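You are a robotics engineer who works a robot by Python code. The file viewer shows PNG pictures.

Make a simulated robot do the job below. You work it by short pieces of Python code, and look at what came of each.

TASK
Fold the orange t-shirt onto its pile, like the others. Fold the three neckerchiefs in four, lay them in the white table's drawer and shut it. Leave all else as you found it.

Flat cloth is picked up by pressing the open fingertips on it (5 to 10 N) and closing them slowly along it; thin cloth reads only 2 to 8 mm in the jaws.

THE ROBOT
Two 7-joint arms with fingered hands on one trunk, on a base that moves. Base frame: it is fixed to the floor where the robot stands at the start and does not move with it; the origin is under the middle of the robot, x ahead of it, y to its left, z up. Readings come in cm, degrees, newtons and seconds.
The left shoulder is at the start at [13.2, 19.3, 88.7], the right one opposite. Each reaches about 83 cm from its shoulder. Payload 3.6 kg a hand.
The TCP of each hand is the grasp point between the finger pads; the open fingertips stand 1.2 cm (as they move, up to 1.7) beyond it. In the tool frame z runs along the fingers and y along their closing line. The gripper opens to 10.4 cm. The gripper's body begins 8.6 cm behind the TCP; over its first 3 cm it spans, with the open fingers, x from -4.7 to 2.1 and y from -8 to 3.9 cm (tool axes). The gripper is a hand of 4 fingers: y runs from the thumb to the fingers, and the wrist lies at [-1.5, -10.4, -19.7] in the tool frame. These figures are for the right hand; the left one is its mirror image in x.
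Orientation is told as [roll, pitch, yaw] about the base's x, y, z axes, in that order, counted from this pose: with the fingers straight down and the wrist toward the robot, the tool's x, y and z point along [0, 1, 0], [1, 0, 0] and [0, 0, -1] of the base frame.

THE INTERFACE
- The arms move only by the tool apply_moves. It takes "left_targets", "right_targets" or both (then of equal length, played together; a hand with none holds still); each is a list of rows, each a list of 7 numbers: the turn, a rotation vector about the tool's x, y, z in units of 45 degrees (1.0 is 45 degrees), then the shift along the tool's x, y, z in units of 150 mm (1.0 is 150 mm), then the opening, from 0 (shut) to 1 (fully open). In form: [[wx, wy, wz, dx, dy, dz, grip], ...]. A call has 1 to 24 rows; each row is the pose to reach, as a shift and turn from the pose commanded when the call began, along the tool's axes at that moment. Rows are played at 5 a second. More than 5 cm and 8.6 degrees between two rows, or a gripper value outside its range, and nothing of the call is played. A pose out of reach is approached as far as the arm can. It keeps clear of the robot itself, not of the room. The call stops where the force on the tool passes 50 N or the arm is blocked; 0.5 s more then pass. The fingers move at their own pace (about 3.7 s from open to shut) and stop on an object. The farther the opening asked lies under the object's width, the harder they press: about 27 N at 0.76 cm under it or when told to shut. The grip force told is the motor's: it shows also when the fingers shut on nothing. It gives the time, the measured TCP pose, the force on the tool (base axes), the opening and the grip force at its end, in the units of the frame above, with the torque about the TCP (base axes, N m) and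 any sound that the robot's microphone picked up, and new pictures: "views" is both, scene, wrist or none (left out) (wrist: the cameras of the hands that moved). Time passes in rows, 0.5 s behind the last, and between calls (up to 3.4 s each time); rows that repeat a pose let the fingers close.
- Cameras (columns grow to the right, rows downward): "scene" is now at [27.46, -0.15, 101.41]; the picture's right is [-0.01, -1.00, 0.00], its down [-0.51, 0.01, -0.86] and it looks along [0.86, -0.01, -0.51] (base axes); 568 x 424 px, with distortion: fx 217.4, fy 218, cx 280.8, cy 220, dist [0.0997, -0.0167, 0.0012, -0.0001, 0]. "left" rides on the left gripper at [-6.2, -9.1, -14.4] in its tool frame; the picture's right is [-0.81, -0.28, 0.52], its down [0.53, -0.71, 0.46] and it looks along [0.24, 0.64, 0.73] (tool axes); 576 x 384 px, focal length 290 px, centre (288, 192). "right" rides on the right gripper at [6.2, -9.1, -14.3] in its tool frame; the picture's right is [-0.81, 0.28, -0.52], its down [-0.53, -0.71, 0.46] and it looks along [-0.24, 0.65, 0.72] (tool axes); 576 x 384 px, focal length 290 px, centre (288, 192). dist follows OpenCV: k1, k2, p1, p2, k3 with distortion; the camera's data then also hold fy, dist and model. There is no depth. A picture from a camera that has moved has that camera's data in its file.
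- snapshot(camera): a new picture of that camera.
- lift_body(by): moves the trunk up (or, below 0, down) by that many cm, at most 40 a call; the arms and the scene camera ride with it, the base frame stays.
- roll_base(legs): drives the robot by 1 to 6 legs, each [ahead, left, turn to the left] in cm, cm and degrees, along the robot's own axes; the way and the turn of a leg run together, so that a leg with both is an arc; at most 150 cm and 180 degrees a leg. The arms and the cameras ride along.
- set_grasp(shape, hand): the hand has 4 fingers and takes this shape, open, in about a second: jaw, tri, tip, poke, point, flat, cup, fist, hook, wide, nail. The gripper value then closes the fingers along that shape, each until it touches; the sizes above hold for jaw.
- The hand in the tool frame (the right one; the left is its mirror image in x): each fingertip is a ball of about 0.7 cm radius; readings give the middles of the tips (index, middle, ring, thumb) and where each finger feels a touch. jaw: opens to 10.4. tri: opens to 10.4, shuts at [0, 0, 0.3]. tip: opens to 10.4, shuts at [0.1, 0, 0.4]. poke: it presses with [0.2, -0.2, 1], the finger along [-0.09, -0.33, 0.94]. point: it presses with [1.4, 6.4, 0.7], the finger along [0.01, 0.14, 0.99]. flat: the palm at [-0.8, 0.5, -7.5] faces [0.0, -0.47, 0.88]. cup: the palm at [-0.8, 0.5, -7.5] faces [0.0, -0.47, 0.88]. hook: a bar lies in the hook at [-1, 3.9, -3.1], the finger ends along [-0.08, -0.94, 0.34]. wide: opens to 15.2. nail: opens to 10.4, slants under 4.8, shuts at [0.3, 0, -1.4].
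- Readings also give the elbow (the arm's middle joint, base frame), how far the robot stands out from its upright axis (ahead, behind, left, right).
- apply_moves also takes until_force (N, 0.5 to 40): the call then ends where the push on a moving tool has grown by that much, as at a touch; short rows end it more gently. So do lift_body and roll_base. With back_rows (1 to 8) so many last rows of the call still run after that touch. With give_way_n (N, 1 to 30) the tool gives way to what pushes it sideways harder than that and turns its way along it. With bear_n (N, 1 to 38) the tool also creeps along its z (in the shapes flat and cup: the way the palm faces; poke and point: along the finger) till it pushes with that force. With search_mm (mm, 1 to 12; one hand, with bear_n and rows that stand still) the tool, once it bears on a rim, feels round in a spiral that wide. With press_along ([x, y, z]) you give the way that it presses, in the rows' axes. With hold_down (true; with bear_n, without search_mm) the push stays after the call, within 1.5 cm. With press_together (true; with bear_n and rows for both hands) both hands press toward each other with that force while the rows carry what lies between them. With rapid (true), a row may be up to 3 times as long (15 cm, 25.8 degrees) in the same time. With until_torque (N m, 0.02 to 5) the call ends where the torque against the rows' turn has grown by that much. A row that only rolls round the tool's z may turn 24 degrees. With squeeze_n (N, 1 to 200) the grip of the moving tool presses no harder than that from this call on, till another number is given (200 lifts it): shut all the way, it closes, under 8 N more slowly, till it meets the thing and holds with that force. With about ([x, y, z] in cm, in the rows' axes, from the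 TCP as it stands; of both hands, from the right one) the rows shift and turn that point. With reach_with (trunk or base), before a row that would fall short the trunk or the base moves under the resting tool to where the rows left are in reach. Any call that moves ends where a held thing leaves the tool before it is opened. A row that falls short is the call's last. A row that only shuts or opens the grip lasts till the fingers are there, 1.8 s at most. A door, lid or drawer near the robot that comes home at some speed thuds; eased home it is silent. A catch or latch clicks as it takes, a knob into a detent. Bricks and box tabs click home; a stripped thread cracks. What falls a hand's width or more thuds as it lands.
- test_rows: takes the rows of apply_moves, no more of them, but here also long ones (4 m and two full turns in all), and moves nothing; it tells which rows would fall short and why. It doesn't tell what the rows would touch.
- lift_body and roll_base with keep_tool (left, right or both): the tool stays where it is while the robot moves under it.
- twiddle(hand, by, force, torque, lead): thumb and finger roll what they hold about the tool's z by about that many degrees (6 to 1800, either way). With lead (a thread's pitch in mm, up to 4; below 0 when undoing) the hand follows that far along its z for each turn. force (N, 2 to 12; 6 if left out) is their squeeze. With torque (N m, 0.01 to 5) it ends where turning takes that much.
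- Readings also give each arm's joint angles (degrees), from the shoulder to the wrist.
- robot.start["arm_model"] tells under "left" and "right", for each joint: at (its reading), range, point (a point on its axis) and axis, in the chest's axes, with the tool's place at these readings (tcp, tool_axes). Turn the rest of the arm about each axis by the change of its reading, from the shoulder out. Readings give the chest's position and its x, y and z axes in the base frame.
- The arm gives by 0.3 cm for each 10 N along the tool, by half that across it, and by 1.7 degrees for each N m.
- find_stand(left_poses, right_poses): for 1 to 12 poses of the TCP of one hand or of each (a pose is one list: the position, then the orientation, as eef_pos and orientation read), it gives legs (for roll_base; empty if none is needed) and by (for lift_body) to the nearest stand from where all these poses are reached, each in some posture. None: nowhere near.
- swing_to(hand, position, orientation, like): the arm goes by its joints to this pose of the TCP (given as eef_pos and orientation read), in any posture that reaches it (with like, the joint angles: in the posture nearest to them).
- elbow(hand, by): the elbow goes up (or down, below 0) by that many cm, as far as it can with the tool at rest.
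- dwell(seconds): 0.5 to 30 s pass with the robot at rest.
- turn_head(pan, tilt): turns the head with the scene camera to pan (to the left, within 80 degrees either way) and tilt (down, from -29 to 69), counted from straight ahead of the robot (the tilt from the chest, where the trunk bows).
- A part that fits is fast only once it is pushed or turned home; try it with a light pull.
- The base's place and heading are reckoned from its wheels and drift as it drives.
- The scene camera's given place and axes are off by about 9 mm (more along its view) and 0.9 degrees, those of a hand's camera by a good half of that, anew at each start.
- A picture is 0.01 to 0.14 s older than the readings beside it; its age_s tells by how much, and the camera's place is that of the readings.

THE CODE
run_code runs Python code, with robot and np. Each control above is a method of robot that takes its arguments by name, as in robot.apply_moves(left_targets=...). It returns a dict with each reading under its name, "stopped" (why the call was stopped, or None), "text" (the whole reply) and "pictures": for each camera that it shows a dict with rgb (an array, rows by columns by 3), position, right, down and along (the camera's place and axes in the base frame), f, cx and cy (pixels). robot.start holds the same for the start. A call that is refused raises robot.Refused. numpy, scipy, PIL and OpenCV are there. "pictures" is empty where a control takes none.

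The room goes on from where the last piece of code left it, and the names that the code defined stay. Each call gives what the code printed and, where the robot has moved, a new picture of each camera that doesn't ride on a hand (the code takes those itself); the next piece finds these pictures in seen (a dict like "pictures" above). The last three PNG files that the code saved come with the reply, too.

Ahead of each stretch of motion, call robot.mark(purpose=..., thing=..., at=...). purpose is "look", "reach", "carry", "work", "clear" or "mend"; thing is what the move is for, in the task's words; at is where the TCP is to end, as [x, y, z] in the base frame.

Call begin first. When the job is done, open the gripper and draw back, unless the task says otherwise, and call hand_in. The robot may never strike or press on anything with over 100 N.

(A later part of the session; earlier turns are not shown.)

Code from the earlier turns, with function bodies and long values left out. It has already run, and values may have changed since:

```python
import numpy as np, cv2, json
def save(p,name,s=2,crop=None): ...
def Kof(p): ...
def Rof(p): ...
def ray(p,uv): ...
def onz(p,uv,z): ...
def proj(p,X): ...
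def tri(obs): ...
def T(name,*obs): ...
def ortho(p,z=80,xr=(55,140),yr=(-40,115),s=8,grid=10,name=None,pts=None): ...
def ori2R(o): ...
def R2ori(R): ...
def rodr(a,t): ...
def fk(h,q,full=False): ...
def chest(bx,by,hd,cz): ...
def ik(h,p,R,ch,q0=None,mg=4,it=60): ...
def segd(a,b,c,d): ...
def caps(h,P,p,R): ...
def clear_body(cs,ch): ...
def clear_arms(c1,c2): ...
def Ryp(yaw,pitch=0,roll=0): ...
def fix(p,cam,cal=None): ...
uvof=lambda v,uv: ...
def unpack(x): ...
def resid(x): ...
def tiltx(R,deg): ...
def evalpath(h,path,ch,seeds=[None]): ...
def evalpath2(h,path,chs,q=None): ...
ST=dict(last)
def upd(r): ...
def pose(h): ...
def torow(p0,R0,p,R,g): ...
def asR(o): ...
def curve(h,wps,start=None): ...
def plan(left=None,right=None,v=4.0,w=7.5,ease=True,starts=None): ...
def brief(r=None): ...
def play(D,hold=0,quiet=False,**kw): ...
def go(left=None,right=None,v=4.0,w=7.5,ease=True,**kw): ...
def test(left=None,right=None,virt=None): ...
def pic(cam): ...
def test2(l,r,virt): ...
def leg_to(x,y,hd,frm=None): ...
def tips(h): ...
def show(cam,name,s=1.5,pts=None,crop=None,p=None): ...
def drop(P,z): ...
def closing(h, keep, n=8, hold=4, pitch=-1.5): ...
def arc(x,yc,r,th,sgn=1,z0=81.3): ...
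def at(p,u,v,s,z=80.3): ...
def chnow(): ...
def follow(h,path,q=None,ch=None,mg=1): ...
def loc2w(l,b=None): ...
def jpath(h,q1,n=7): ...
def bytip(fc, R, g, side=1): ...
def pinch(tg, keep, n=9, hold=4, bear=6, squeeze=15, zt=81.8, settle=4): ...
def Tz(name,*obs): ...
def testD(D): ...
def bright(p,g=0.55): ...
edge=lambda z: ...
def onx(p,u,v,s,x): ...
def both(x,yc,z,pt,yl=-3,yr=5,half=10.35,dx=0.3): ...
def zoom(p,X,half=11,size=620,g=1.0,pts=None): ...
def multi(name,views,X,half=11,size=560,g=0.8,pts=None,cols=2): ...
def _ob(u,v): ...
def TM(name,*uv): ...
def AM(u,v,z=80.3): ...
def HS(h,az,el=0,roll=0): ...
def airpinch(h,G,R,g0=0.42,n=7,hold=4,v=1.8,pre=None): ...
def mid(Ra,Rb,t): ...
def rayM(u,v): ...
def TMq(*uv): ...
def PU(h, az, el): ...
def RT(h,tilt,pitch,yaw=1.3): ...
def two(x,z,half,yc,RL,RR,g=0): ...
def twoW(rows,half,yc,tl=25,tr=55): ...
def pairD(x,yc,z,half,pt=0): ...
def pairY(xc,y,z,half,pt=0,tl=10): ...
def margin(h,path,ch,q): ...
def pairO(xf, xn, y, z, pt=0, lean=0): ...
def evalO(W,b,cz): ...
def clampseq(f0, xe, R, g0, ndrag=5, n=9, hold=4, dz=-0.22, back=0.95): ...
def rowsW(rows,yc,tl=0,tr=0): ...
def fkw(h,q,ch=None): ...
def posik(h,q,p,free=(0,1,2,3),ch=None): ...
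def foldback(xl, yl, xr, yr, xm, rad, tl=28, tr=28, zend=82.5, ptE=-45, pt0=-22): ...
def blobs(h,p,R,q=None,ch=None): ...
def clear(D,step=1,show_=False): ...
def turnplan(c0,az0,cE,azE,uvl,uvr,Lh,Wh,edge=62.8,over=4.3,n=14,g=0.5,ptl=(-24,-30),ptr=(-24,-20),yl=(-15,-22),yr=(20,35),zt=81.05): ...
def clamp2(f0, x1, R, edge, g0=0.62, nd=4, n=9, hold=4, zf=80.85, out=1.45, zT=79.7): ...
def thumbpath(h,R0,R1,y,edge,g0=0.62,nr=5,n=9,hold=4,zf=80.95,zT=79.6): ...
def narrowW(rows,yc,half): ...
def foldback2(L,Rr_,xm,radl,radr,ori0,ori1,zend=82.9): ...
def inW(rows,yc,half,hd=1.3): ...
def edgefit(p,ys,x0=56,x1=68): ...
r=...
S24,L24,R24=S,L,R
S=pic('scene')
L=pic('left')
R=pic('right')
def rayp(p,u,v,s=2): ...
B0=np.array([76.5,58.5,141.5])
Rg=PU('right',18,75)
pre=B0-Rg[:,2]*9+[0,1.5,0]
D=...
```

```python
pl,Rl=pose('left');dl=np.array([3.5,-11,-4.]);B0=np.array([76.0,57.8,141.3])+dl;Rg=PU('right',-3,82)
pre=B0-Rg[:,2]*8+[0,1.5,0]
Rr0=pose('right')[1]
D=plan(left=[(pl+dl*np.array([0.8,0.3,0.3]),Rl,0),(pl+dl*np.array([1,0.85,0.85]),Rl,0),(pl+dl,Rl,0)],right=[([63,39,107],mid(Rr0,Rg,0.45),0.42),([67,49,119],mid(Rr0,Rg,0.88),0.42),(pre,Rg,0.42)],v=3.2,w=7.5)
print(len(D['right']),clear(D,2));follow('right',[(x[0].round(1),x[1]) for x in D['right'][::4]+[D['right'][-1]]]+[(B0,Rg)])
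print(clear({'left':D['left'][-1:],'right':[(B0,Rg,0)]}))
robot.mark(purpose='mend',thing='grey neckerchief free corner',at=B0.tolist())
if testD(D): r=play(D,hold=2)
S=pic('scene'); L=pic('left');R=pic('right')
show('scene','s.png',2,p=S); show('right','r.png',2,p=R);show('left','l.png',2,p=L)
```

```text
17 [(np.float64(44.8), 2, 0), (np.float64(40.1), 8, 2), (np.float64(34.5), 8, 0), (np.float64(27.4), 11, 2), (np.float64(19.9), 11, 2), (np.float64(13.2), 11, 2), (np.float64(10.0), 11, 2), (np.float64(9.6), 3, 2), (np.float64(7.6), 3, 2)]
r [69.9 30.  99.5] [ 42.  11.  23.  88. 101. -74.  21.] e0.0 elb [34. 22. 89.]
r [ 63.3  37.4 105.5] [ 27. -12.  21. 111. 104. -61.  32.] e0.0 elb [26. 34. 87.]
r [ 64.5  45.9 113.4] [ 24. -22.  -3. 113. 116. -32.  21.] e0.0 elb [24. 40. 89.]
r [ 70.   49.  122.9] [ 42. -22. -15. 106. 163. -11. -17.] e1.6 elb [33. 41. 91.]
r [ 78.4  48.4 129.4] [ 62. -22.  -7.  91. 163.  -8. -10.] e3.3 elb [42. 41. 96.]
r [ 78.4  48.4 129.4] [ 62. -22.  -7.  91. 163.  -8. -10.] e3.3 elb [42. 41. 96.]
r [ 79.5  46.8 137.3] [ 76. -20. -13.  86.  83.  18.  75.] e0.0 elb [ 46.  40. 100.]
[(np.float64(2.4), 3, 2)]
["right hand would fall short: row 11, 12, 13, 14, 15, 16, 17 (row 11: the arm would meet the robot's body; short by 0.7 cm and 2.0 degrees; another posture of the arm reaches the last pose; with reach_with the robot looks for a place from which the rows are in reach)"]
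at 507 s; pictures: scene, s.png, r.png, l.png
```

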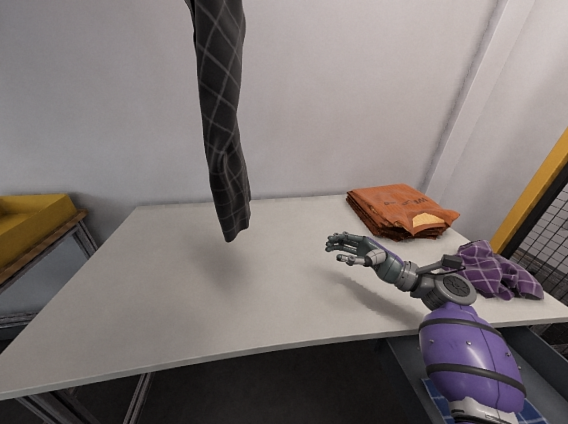

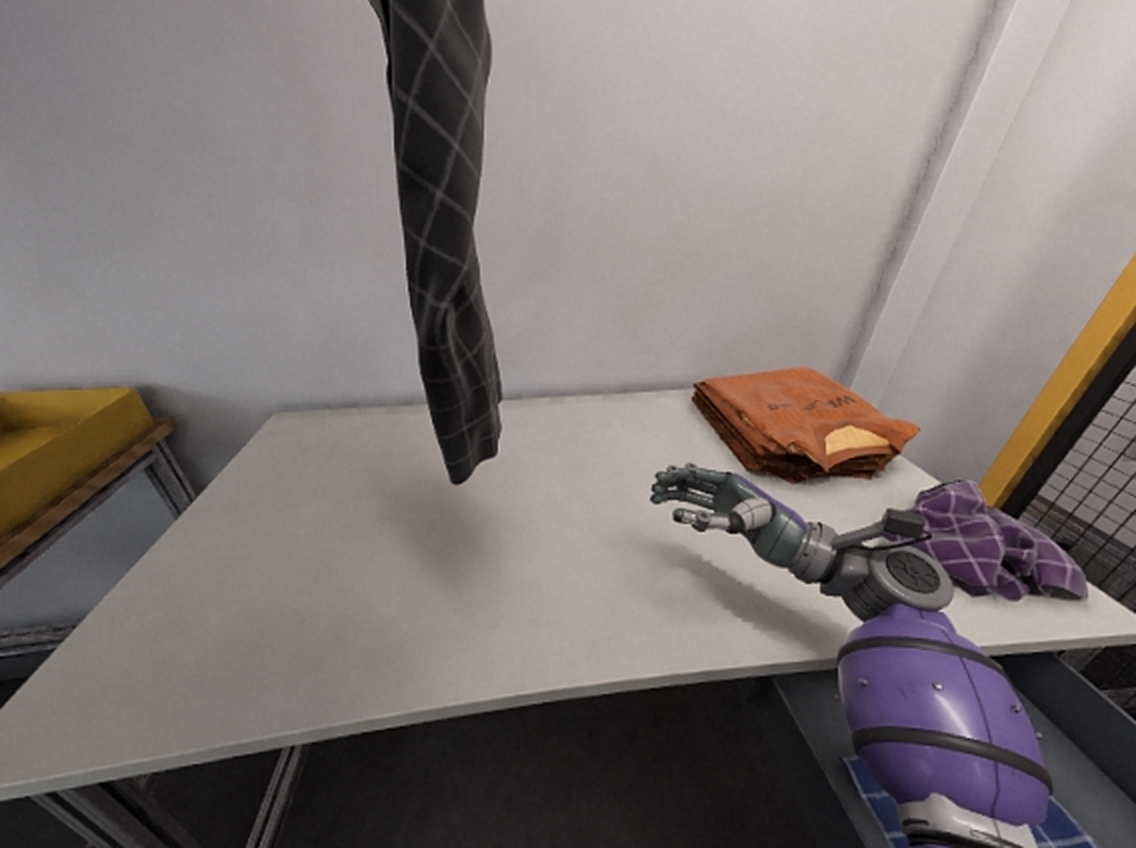

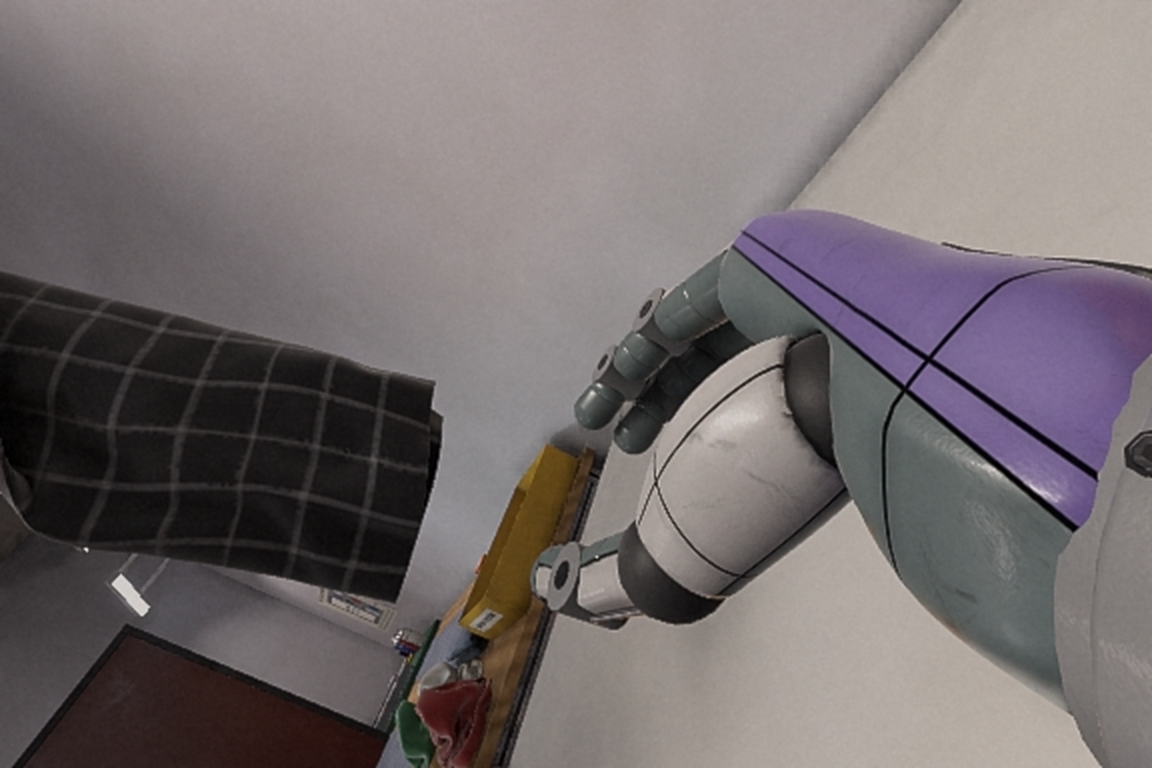

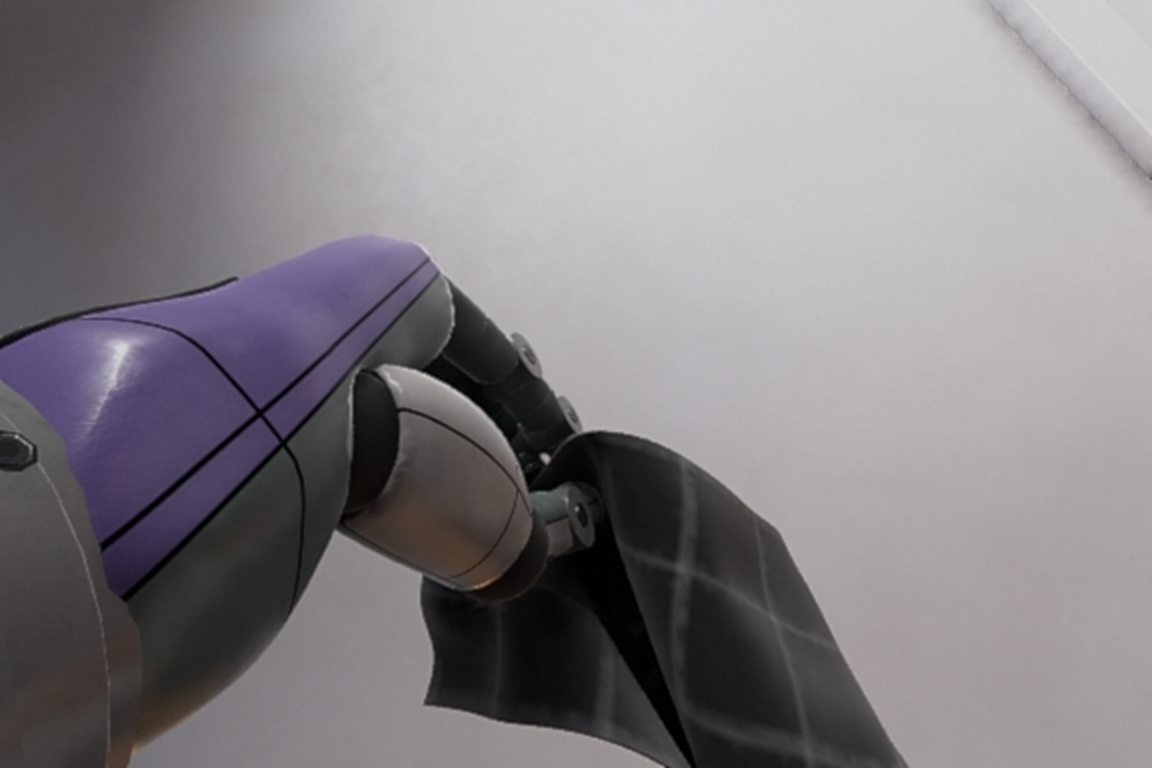

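```python
def variant(dl,az,el,x1,x2):
    dl=np.array(dl,float);B0=np.array([76.0,57.8,141.3])+dl;Rg=PU('right',az,el);pre=B0-Rg[:,2]*8+[0,1.5,0]
    D=plan(left=[(pl+dl*np.array([0.9,0.3,0.3]),Rl,0),(pl+dl*np.array([1,0.85,0.85]),Rl,0),(pl+dl,Rl,0)],right=[([x1,B0[1]-7,109],mid(Rr0,Rg,0.42),0.42),([x2,B0[1]+2,122],mid(Rr0,Rg,0.8),0.42),(pre,Rg,0.42)],v=3.2,w=7.5)
    print(dl,az,el,len(D['right']),clear({'left':D['left'][-1:],'right':[(B0,Rg,0)]}))
    D2={'left':D['left']+D['left'][-1:],'right':D['right']+[(B0,Rg,0.42)]}
    follow('right',[(x[0].round(1),x[1]) for x in D['right'][::4]+[D2['right'][-1]]])
    ok=testD(D2);return D,B0,Rg,ok
V1=variant([5,-19,-2],5,80,67,71)
V2=variant([5,-24,-2],0,80,67,71)
```

```text
[  5. -19.  -2.] 5 80 15 [(np.float64(1.9), 3, 3)]
r [ 70.3  29.2 100. ] [ 43.  12.  23.  87. 102. -74.  22.] e0.0 elb [34. 21. 89.]
r [ 67.   31.7 108.8] [ 36.  -4.  25. 106. 106. -61.  43.] e0.0 elb [30. 29. 87.]
r [ 69.3  39.3 118.3] [ 39. -21.  11. 114.  92. -40.  57.] e0.0 elb [32. 39. 89.]
r [ 76.1  40.6 128.3] [ 56. -22.   1. 104.  79. -12.  78.] e0.0 elb [39. 40. 94.]
r [ 81.   38.8 139.3] [ 77. -22.   6.  93.  26. -12. 133.] e0.0 elb [ 47.  41. 101.]
['every row is in reach']
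[  5. -24.  -2.] 0 80 15 [(np.float64(2.2), 3, 3)]
r [ 70.3  28.4 100. ] [ 43.  13.  24.  86. 102. -75.  22.] e0.0 elb [34. 21. 89.]
r [ 67.   26.8 108.8] [ 37.   1.  30. 103. 110. -63.  42.] e0.0 elb [31. 27. 87.]
r [ 69.4  34.1 118.4] [ 40. -16.  16. 115.  95. -40.  58.] e0.0 elb [32. 37. 89.]
r [ 76.1  35.7 128.3] [ 57. -22.   8. 107.  77. -16.  79.] e0.0 elb [40. 40. 94.]
r [ 81.   33.8 139.3] [ 78. -22.  13.  95.  34. -14. 122.] e0.0 elb [ 47.  40. 101.]
['every row is in reach']
at 507 s; pictures: scene
```

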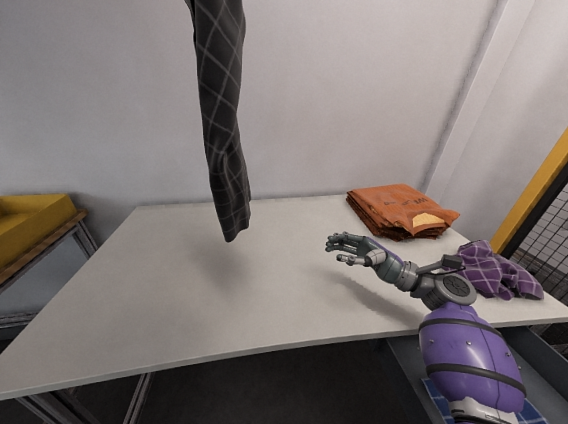

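```python
D,B0,Rg,ok=variant([9,-19,-2],3,80,65.5,69.5)
if ok:
    robot.mark(purpose='mend',thing='grey neckerchief free corner',at=B0.tolist())
    r=play(D,hold=2)
S=pic('scene'); L=pic('left');R=pic('right')
show('scene','s.png',2,p=S); multi('m.png',[L,R,S],B0,9,620,g=0.5,pts=[B0]+list(tips('right')))
```

```text
[  9. -19.  -2.] 3 80 17 [(np.float64(2.0), 3, 3)]
r [70.1 29.2 99.9] [ 42.  12.  24.  87. 102. -74.  22.] e0.0 elb [34. 21. 89.]
r [ 65.5  31.6 108.4] [ 33.  -4.  25. 109. 106. -62.  42.] e0.0 elb [29. 29. 87.]
r [ 67.4  38.6 117.7] [ 36. -21.  12. 118.  92. -41.  57.] e0.0 elb [30. 39. 89.]
r [ 74.2  40.7 126.7] [ 51. -22.   1. 108.  81. -15.  73.] e0.0 elb [37. 40. 92.]
r [ 83.6  40.2 131.4] [ 72. -22.   6.  85. 125.  -7.  33.] e0.0 elb [45. 40. 99.]
r [ 85.   38.8 139.3] [ 83. -13.  -2.  81. 128.   5.  40.] e0.0 elb [ 50.  36. 103.]
['every row is in reach']
t 510.6 stop: None base [15.41, 47.1, 2.4] chest [20.82, 47.33, 118.41]
  l [83.82, 33.08, 141.95] [-0.2, -62.2, -17.5] F [-1.2, -1.5, 1.7] w 1.11 14.4 q [135.9, -2.2, -67.2, 63.2, 18.3, -51.3, 62.3]
  r [83.57, 40.25, 131.43] [-180.0, 9.8, 3.1] F [-0.9, -3.3, -1.7] w 4.31 0.0 q [77.0, 5.4, -27.6, 84.5, 92.7, 26.4, 96.0]
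   > left_mean force: [-1.27, -1.65, 1.59]
   > right_mean force: [-0.4, -3.28, -1.6]
   > left joints allow a turn about the tool's z of: [30.0, -40.0]
   > right joints allow a turn about the tool's z of: [20.0, -70.0]
at 511 s; pictures: scene, s.png, m.png
```

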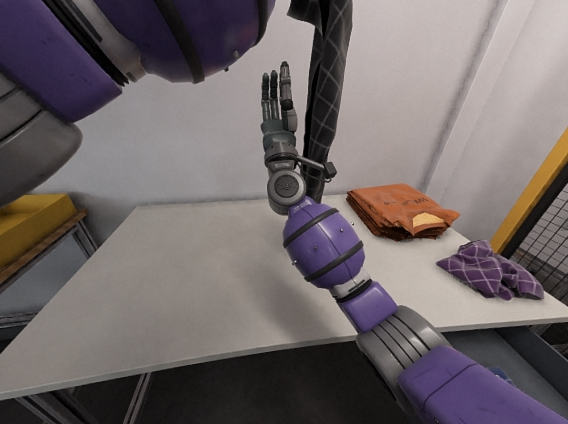

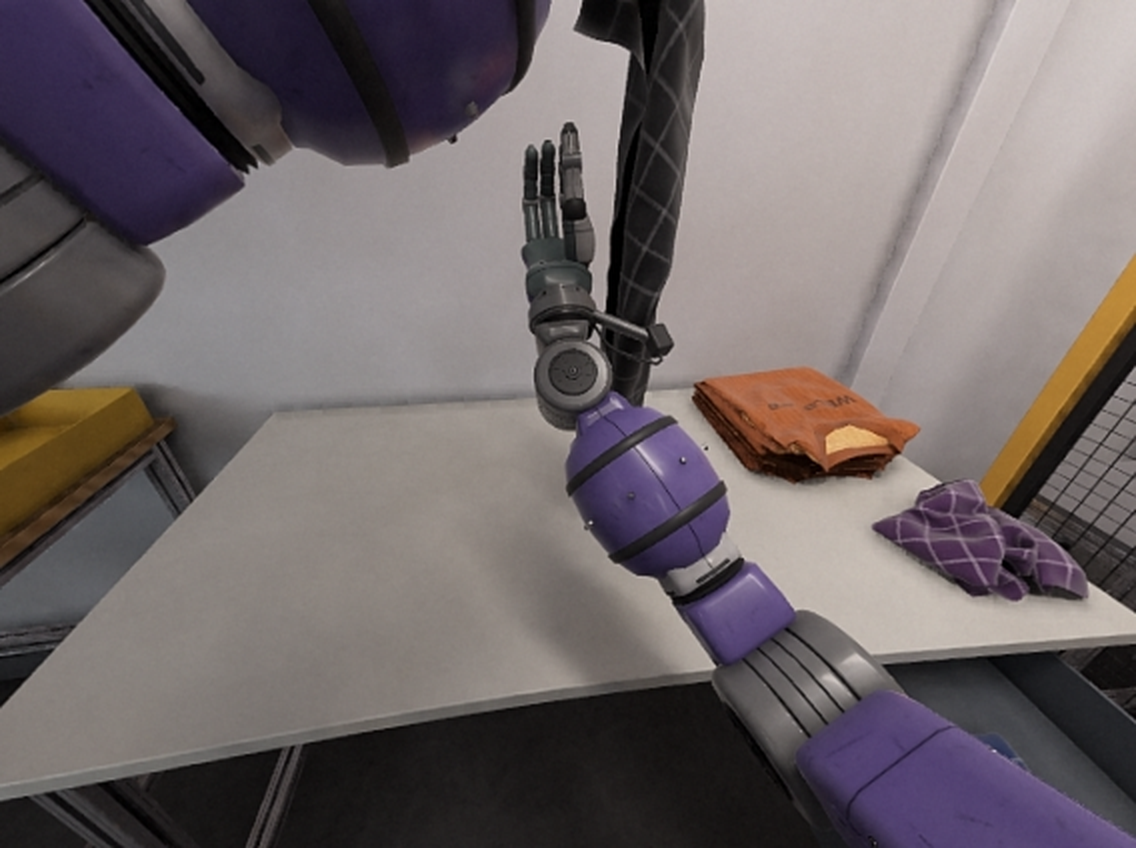

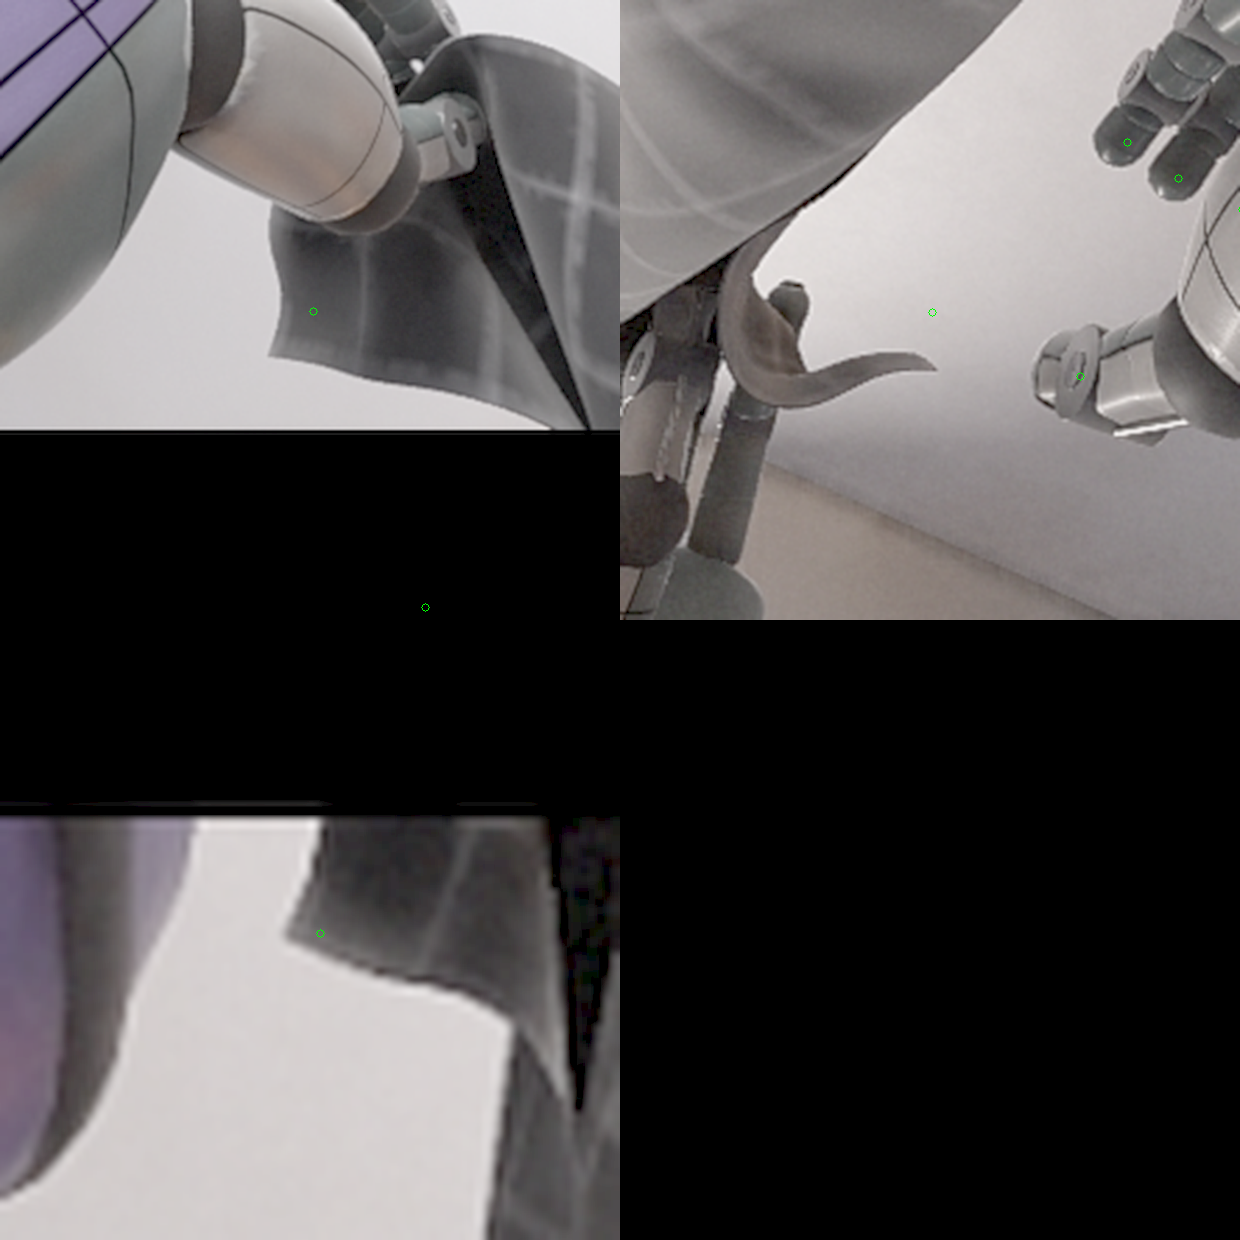

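```python
B=TM('B',(268,355),(936,369),(285,938))
TM('h1a',(362,377),(800,405),(420,962))
TM('h1a LS',(362,377),(420,962))
TM('h1b',(497,402),(735,370),(530,1040))
TM('h3',(271,232),(806,372))
TM('x',(362,258),(463,845))
print(tips('left').round(1))
```

```text
B [ 83.36  39.6  139.03] [0.06 0.21 0.18]
h1a [ 80.68  36.88 138.21] [0.17 0.62 0.53]
h1a LS [ 81.13  37.23 138.13] [0.18 0.18]
h1b [ 80.13  34.79 136.85] [0.29 0.31 0.49]
h3 [ 82.7   37.32 141.53] [0.79 0.79]
x [ 82.27  36.37 140.03] [0.03 0.03]
[[ 84.4  32.4 142.9]
 [ 84.9  33.9 142.7]
 [ 85.1  35.6 142.6]
 [ 83.7  33.1 141.7]]
at 511 s; pictures: none, as the robot has not moved
```

```python
G=np.array([82.8,38.25,139.3]);Rg=PU('right',-13,71)
robot.mark(purpose='mend',thing='grey neckerchief free corner',at=G.tolist())
D=plan(right=[(G-Rg[:,2]*3.5+[0,0.4,0],mid(pose('right')[1],Rg,0.8),0.37),(G,Rg,0.37)],v=1.8)
print(clear({'left':[(*pose('left'),0)],'right':[(G,Rg,0)]}))
if testD(D):
    D['right']+=[(G,Rg,0.37*max(0,1-(i+1)/6)) for i in range(10)]
    r=play(D,squeeze_n=15);print(r['right_fingertips'])
S=pic('scene'); L=pic('left');R=pic('right')
multi('m.png',[L,R,S],G,8,620,g=0.5)
```

```text
[(np.float64(1.1), 3, 2)]
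['every row is in reach']
t 517.4 stop: None base [15.41, 47.1, 2.4] chest [20.81, 47.32, 118.44]
  l [83.79, 33.05, 141.97] [-0.2, -62.2, -17.5] F [-1.2, -1.6, 1.7] w 1.11 15.1 q [135.8, -2.3, -67.2, 63.2, 18.2, -51.3, 62.3]
  r [82.84, 38.29, 139.31] [180.0, 19.1, -13.1] F [-0.8, -3.3, -1.6] w 0.0 15.1 q [91.9, 9.0, -37.2, 88.8, 128.3, 53.1, 59.9]
   > left_mean force: [-1.16, -1.62, 1.66]
   > right_mean force: [-0.76, -3.13, -1.57]
   > right joints allow a turn about the tool's z of: [150.0, -80.0]
[[0.18, 0.41, 0.38], [-1.24, 0.13, 0.4], [-2.71, -0.02, 0.12], [-0.3, -0.39, 0.38]]
at 518 s; pictures: scene, m.png
```

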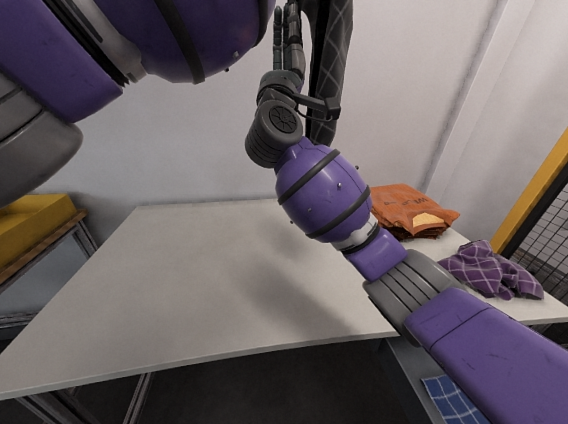

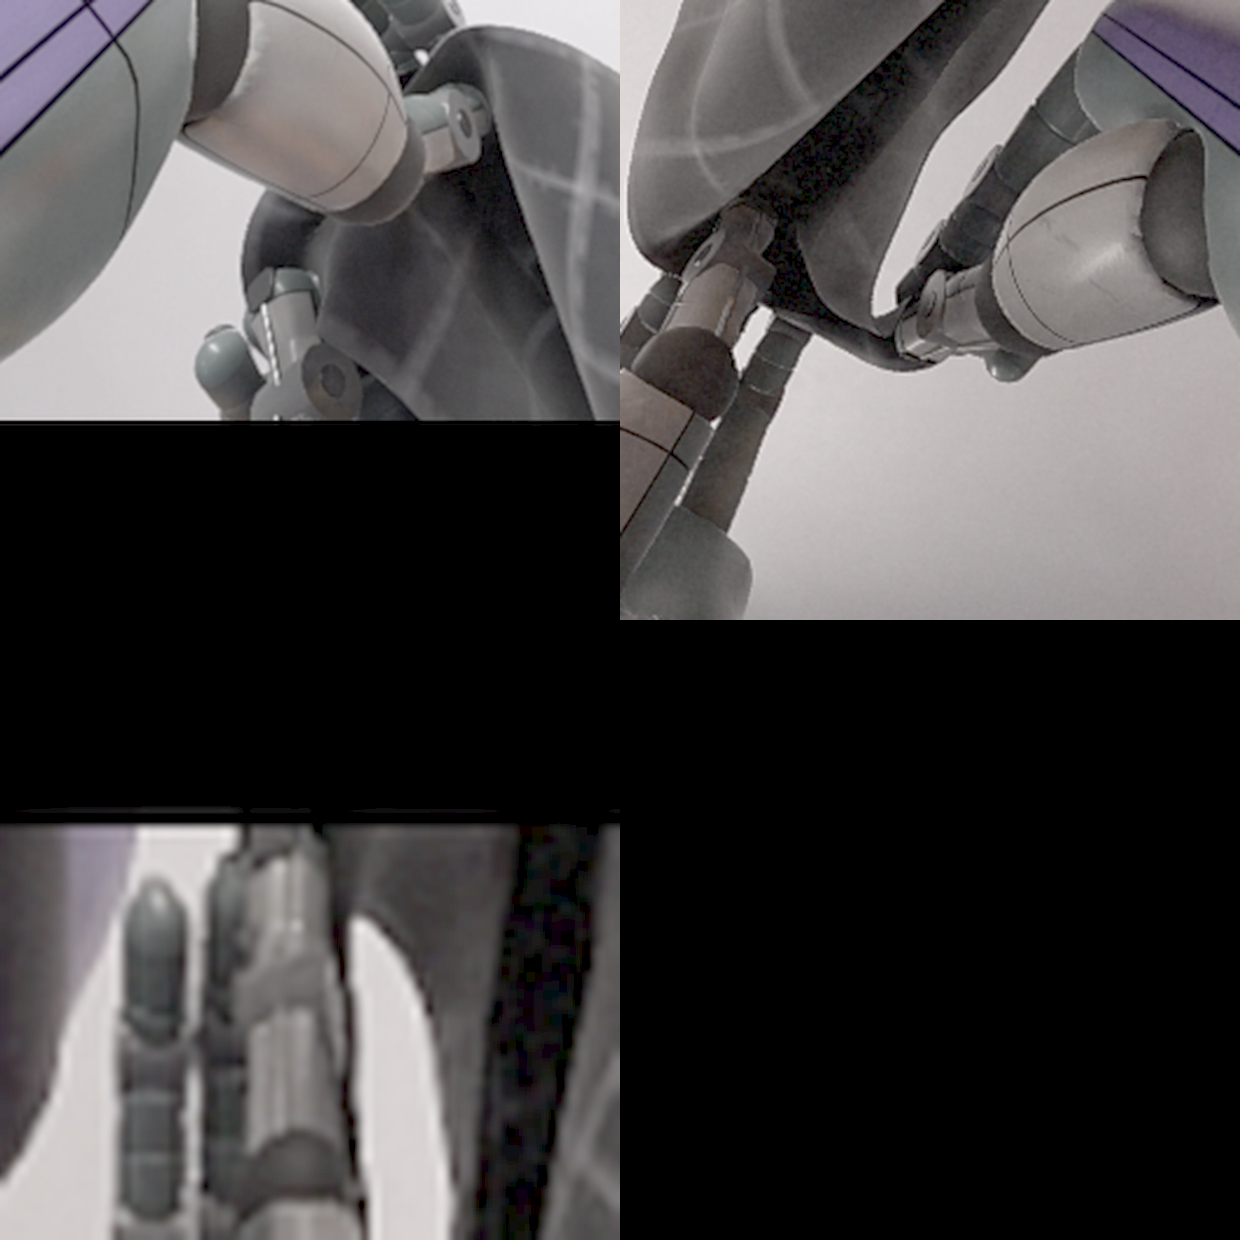

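```python
q0=np.array(ST['right_joint angles']);pT=np.array([76,41,145.]);RTt=Ryp(15,-62)
qT,e,_=ik('right',pT,RTt,chnow(),[115,16,-30,108,20,-78,30]);print(qT.round(0),e)
p0=pose('right')[0]
def jpath(h,q0,qT,P,n):
    out=[]
    for i in range(1,n+1):
        t=i/n;q=q0+(qT-q0)*t;q=posik(h,q,P(t));p,R=fkw(h,q,chnow())[:2];out.append((p,R,q))
    return out
JP=jpath('right',q0,qT,lambda t:p0+(pT-p0)*t,8)
for p,R_,q in JP: print(p.round(1),'z',R_[:,2].round(2),'x',R_[:,0].round(2),q.round(0))
```

```text
[116.  19. -26. 102.  23. -78.  29.] 4.6156953587218085e-06
[ 82.   38.6 140. ] z [0.19 0.24 0.95] x [-0.33 -0.9   0.29] [ 89.  14. -35.  88. 115.  37.  56.]
[ 81.1  39.  140.7] z [0.13 0.56 0.82] x [-0.49 -0.68  0.55] [ 88.  19. -31.  87. 102.  20.  52.]
[ 80.3  39.3 141.4] z [0.17 0.82 0.55] x [-0.63 -0.34  0.69] [ 90.  25. -27.  88.  89.   4.  48.]
[ 79.4  39.6 142.2] z [0.29 0.93 0.23] x [-0.72  0.06  0.69] [ 94.  29. -25.  90.  76. -13.  45.]
[ 78.6  40.  142.9] z [ 0.47  0.88 -0.07] x [-0.72  0.43  0.54] [ 99.  31. -23.  94.  62. -29.  41.]
[ 77.7  40.3 143.6] z [ 0.65  0.71 -0.28] x [-0.63  0.7   0.33] [105.  30. -23.  98.  49. -45.  37.]
[ 76.8  40.7 144.3] z [ 0.79  0.47 -0.4 ] x [-0.46  0.88  0.13] [111.  26. -25. 102.  36. -62.  33.]
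[ 76.  41. 145.] z [ 0.85  0.23 -0.47] x [-0.26  0.97 -0.  ] [116.  19. -26. 102.  23. -78.  29.]
at 518 s; pictures: none, as the robot has not moved
```

```python
pl,Rl=pose('left');RLw=HS('left',-92,10);pr,Rr0=pose('right')
D1=plan(left=[(pl-Rl[:,2]*5+[0,0,0.8],Rl,0.36),([75,44,145],Rl,0.42)],v=3.2)
D1['left']=[(pl,Rl,0.1),(pl,Rl,0.22),(pl,Rl,0.32)]+[(a,b,0.4) for a,b,c in D1['left']];D1['right']=[(pr,Rr0,0)]*len(D1['left'])
WL=[(p,mid(Rl,RLw,t),0.42) for p,t in(([74,51,143.5],.08),([73,57,139],.18),([72,61,133],.3),([71.5,63,127],.44),([71,64,120],.58),([71,64,113],.72),([71,64,107],.86),([71,63,101],1))]
WR=[(p,R_,0) for p,R_,q in JP]
D2=plan(WL,WR,v=4,w=7.8,starts={'left':(D1['left'][-1][0],Rl),'right':(pr,Rr0)})
D2['left']=[(a,b,0.42) for a,b,c in D2['left']]
D={h:D1[h]+D2[h] for h in D1};print(len(D['left']),clear(D,2))
ok=testD(D)
if ok:
    robot.mark(purpose='mend',thing='grey neckerchief',at=[76,41,145])
    r=play(D1,quiet=True);print(r['stopped'])
    r=play(D2,hold=2)
S=pic('scene'); L=pic('left');R=pic('right')
show('scene','s.png',2,p=S); show('left','l.png',2,p=L);show('right','r.png',2,p=R)
```

```text
34 [(np.float64(1.2), 3, 2), (np.float64(1.2), 3, 2), (np.float64(2.7), 2, 2), (np.float64(3.0), 2, 2), (np.float64(4.8), 2, 3), (np.float64(6.5), 2, 3), (np.float64(10.1), 0, 2), (np.float64(12.7), 0, 2), (np.float64(15.2), 0, 2), (np.float64(17.8), 0, 2), (np.float64(20.3), 0, 2), (np.float64(22.8), 0, 2), (np.float64(25.9), 0, 2), (np.float64(29.3), 0, 2), (np.float64(33.3), 0, 2), (np.float64(37.8), 0, 2), (np.float64(43.0), 0, 2)]
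['every row is in reach']
None
t 526.9 stop: None base [15.41, 47.1, 2.4] chest [20.78, 47.32, 118.43]
  l [70.98, 64.01, 110.76] [-82.4, -14.0, 5.6] F [0.4, -2.6, 2.5] w 4.24 0.0 q [59.1, 58.1, -28.3, 105.3, 128.6, -23.1, 14.1]
  r [77.6, 40.45, 143.63] [48.5, -64.9, -4.6] F [0.5, -1.2, -1.1] w 0.0 14.9 q [169.5, 47.7, -120.7, 98.4, 162.9, 16.4, -22.1]
   > right hand out of reach, approached as far as the arm can: row 7 (row 7: joint 1, 5 at its end (1 is at the shoulder); short by 0.4 cm and 5.0 degrees)
   > left joints allow a turn about the tool's z of: [120.0, -170.0]
   > right joints allow a turn about the tool's z of: [0.0, -20.0]
at 527 s; pictures: scene, s.png, l.png, r.png
```

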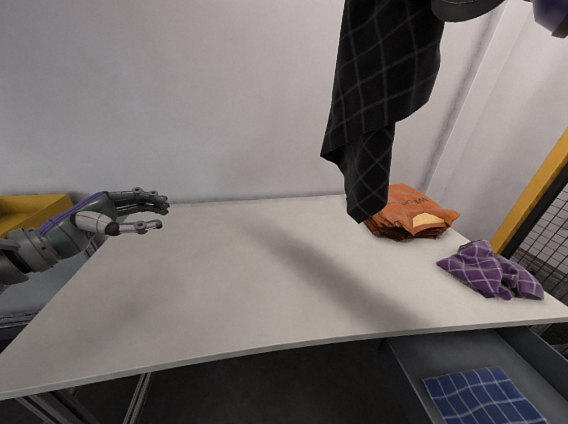

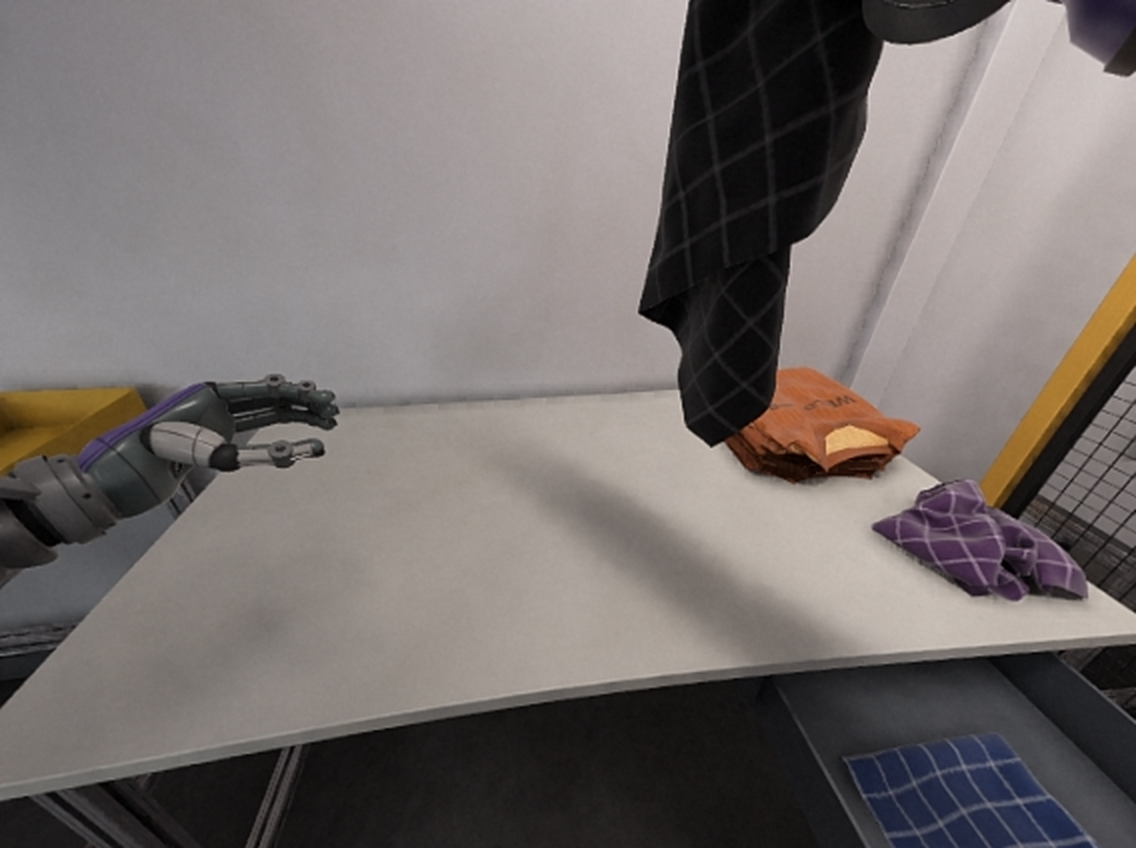

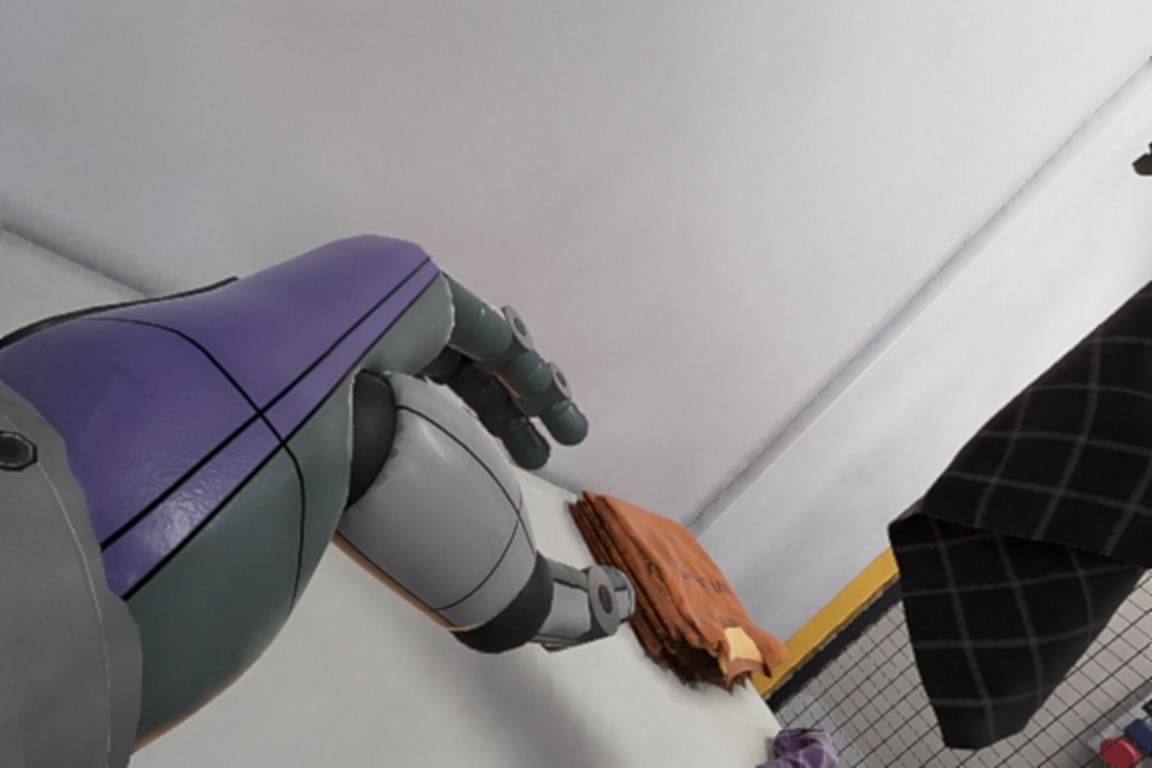

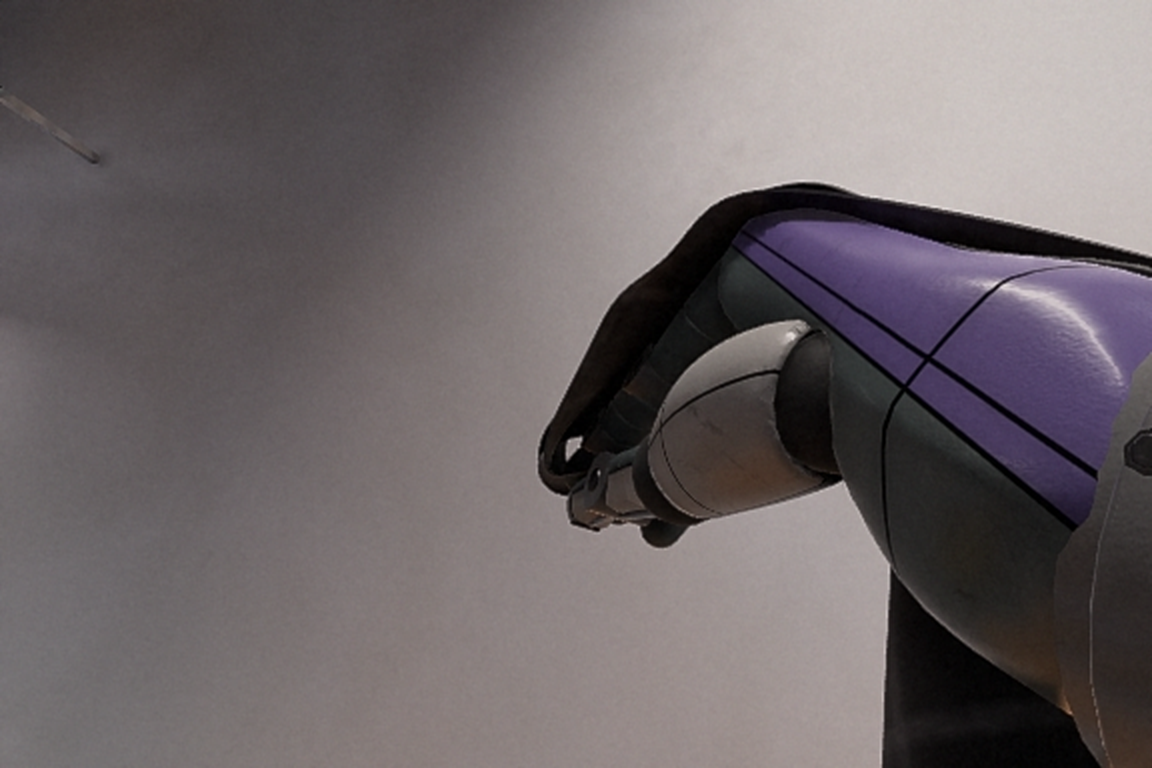

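```python
q0=np.array(ST['right_joint angles']);p0,R0=pose('right');print(R0.round(2),ST['right_elbow'] if 'right_elbow' in ST else [k for k in ST if 'elbow' in k])
cands={'HS20-30':HS('right',20,-30,0),'HS20-30r':HS('right',20,-30,-20),'HS20-30r+':HS('right',20,-30,20),'HS50-35':HS('right',50,-35,0),'RT30-7':RT('right',30,-7),'RT45-10':RT('right',45,-10,0),'RT60-0':RT('right',60,0,-15)}
for nm,Rc in cands.items():
    for qs in (q0,[100,25,-20,100,70,-70,30]):
        q,e,P=ik('right',np.array([76,40,136.]),Rc,chnow(),qs,mg=3,it=150);print(nm,'y.up %.2f'%Rc[2,1],q.round(0),'e%.1f'%e,P[3].round(0))
```

```text
[[-0.62  0.42  0.66]
 [ 0.71 -0.03  0.7 ]
 [ 0.32  0.91 -0.28]] [39.5, 7.4, 134.6]
HS20-30 y.up 0.00 [ 167.   54. -136.  117.  161.   43.   25.] e20.3 [ 39.   5. 131.]
HS20-30 y.up 0.00 [ 143.   24.  -71.   95.   45. -112.  141.] e0.0 [ 50.  19. 131.]
HS20-30r y.up 0.30 [ 167.   54. -134.  120.  161.   50.    4.] e16.9 [ 39.   5. 132.]
HS20-30r y.up 0.30 [ 126.   23.  -53.  104.   20. -112.  112.] e0.0 [ 53.  19. 124.]
HS20-30r+ y.up -0.30 [ 167.   22. -102.   85.   80.  -96.  165.] e0.0 [ 44.  20. 140.]
HS20-30r+ y.up -0.30 [ 150.   22.  -77.   85.   61. -111.  159.] e0.0 [ 49.  20. 134.]
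HS50-35 y.up -0.00 [ 167.   40. -103.   96.   79.  -66.  124.] e0.0 [ 41.  11. 137.]
HS50-35 y.up -0.00 [ 118.   19.  -28.   96.   35. -109.   97.] e0.0 [ 54.  21. 121.]
RT30-7 y.up 0.12 [ 167.   34. -108.   70.  118.  -62.   47.] e0.0 [ 43.  14. 138.]
RT30-7 y.up 0.12 [130.  22. -34.  70.  63. -99.  48.] e0.0 [ 52.  19. 126.]
RT45-10 y.up 0.17 [ 167.   42. -111.   80.  123.  -46.   51.] e0.0 [ 41.  10. 136.]
RT45-10 y.up 0.17 [120.  25. -25.  80.  66. -91.  55.] e0.0 [ 52.  17. 121.]
RT60-0 y.up 0.00 [ 167.   46. -111.   90.  108.  -42.   86.] e0.0 [ 40.   8. 135.]
RT60-0 y.up 0.00 [114.  25. -21.  90.  58. -92.  80.] e0.0 [ 53.  17. 118.]
at 527 s; pictures: none, as the robot has not moved
```

```python
pT=np.array([72,42,140.]);RTt=RT('right',52,8,0)
qT,e,P=ik('right',pT,RTt,chnow(),[114,25,-21,90,58,-92,80],mg=3);print(qT.round(0),e,P[3].round(0))
for t in np.linspace(0,1,7):
    q=q0+(qT-q0)*t;p,R_=fkw('right',q);print(p.round(1),'z',R_[:,2].round(2),'y',R_[:,1].round(2),q.round(0))
D=plan(right=[(pT,RTt,0)],v=3,w=7);testD(D);follow('right',[(x[0].round(1),x[1]) for x in D['right'][::2]])
```

```text
[ 129.   19.  -23.   68.   71. -104.   68.] 0.0004988806180710521 [ 52.  20. 126.]
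[ 77.6  40.5 143.6] z [ 0.66  0.7  -0.28] y [ 0.42 -0.03  0.91] [ 170.   48. -121.   98.  163.   16.  -22.]
[ 71.3  49.6 145.3] z [ 0.38  0.83 -0.4 ] y [0.43 0.22 0.87] [ 163.   43. -104.   93.  148.   -4.   -7.]
[ 66.7  53.8 145.3] z [ 0.19  0.81 -0.55] y [0.47 0.42 0.78] [156.  38. -88.  88. 132. -24.   8.]
[ 65.1  54.2 145.2] z [ 0.09  0.75 -0.66] y [0.57 0.5  0.65] [149.  34. -72.  83. 117. -44.  23.]
[ 66.1  51.9 145. ] z [ 0.03  0.71 -0.7 ] y [0.75 0.45 0.49] [142.  29. -56.  78. 102. -64.  38.]
[ 68.9  47.5 143.7] z [-0.02  0.73 -0.69] y [0.93 0.26 0.24] [136.  24. -39.  73.  87. -84.  53.]
[ 72.  42. 140.] z [-0.09  0.79 -0.61] y [ 0.99 -0.   -0.14] [ 129.   19.  -23.   68.   71. -104.   68.]
['right hand would fall short: row 1, 2, 3, 4, 5, 6, 7, 8, 9, 10, 11, 12 (row 1: joint 1, 5 at its end (1 is at the shoulder); short by 0.3 cm and 3.0 degrees; another posture of the arm reaches the last pose; with reach_with the robot looks for a place from which the rows are in reach)']
r [ 77.3  40.5 143.5] [ 169.   48. -120.   98.  163.   14.  -20.] e0.7 elb [ 39.   7. 134.]
r [ 76.3  40.8 142.8] [ 169.   48. -120.   93.  163.    2.  -11.] e3.0 elb [ 40.   7. 134.]
r [ 75.3  41.1 142.1] [ 169.   47. -109.   92.   95.  -26.   67.] e0.0 elb [ 39.   8. 135.]
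r [ 74.3  41.4 141.5] [ 168.   45. -106.   86.  111.  -38.   61.] e0.0 elb [ 40.   9. 136.]
r [ 73.3  41.6 140.8] [ 167.   42. -104.   79.  121.  -50.   59.] e0.0 elb [ 41.  10. 136.]
r [ 72.3  41.9 140.2] [ 166.   38. -103.   70.  130.  -62.   60.] e0.0 elb [ 42.  12. 137.]
at 528 s; pictures: scene
```

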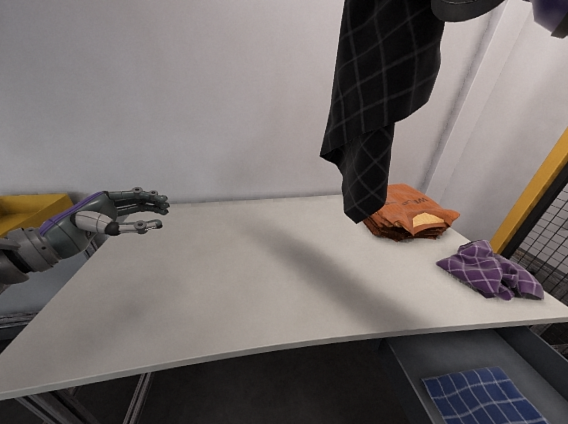

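```python
robot.mark(purpose='mend',thing='grey neckerchief',at=pT.tolist())
r=upd(robot.swing_to(hand='right',position=pT.tolist(),orientation=[float(x) for x in R2ori(RTt)],like=[float(x) for x in qT]));brief(r)
S=pic('scene'); L=pic('left');R=pic('right')
show('scene','s.png',2,p=S); show('left','l.png',2,p=L);show('right','r.png',2,p=R)
```

```text
t 531.5 stop: None base [15.41, 47.1, 2.4] chest [20.79, 47.33, 118.51]
  l [71.03, 64.01, 110.73] [-82.5, -13.9, 5.6] F [0.1, -2.6, 2.4] w 4.24 0.1 q [58.9, 57.9, -28.2, 105.2, 128.6, -23.2, 14.0]
  r [72.07, 42.0, 139.99] [51.9, 8.0, 0.0] F [-0.4, -1.5, -1.2] w 0.0 15.3 q [129.5, 20.9, -26.1, 68.2, 73.9, -101.8, 68.2]
at 532 s; pictures: scene, s.png, l.png, r.png
```

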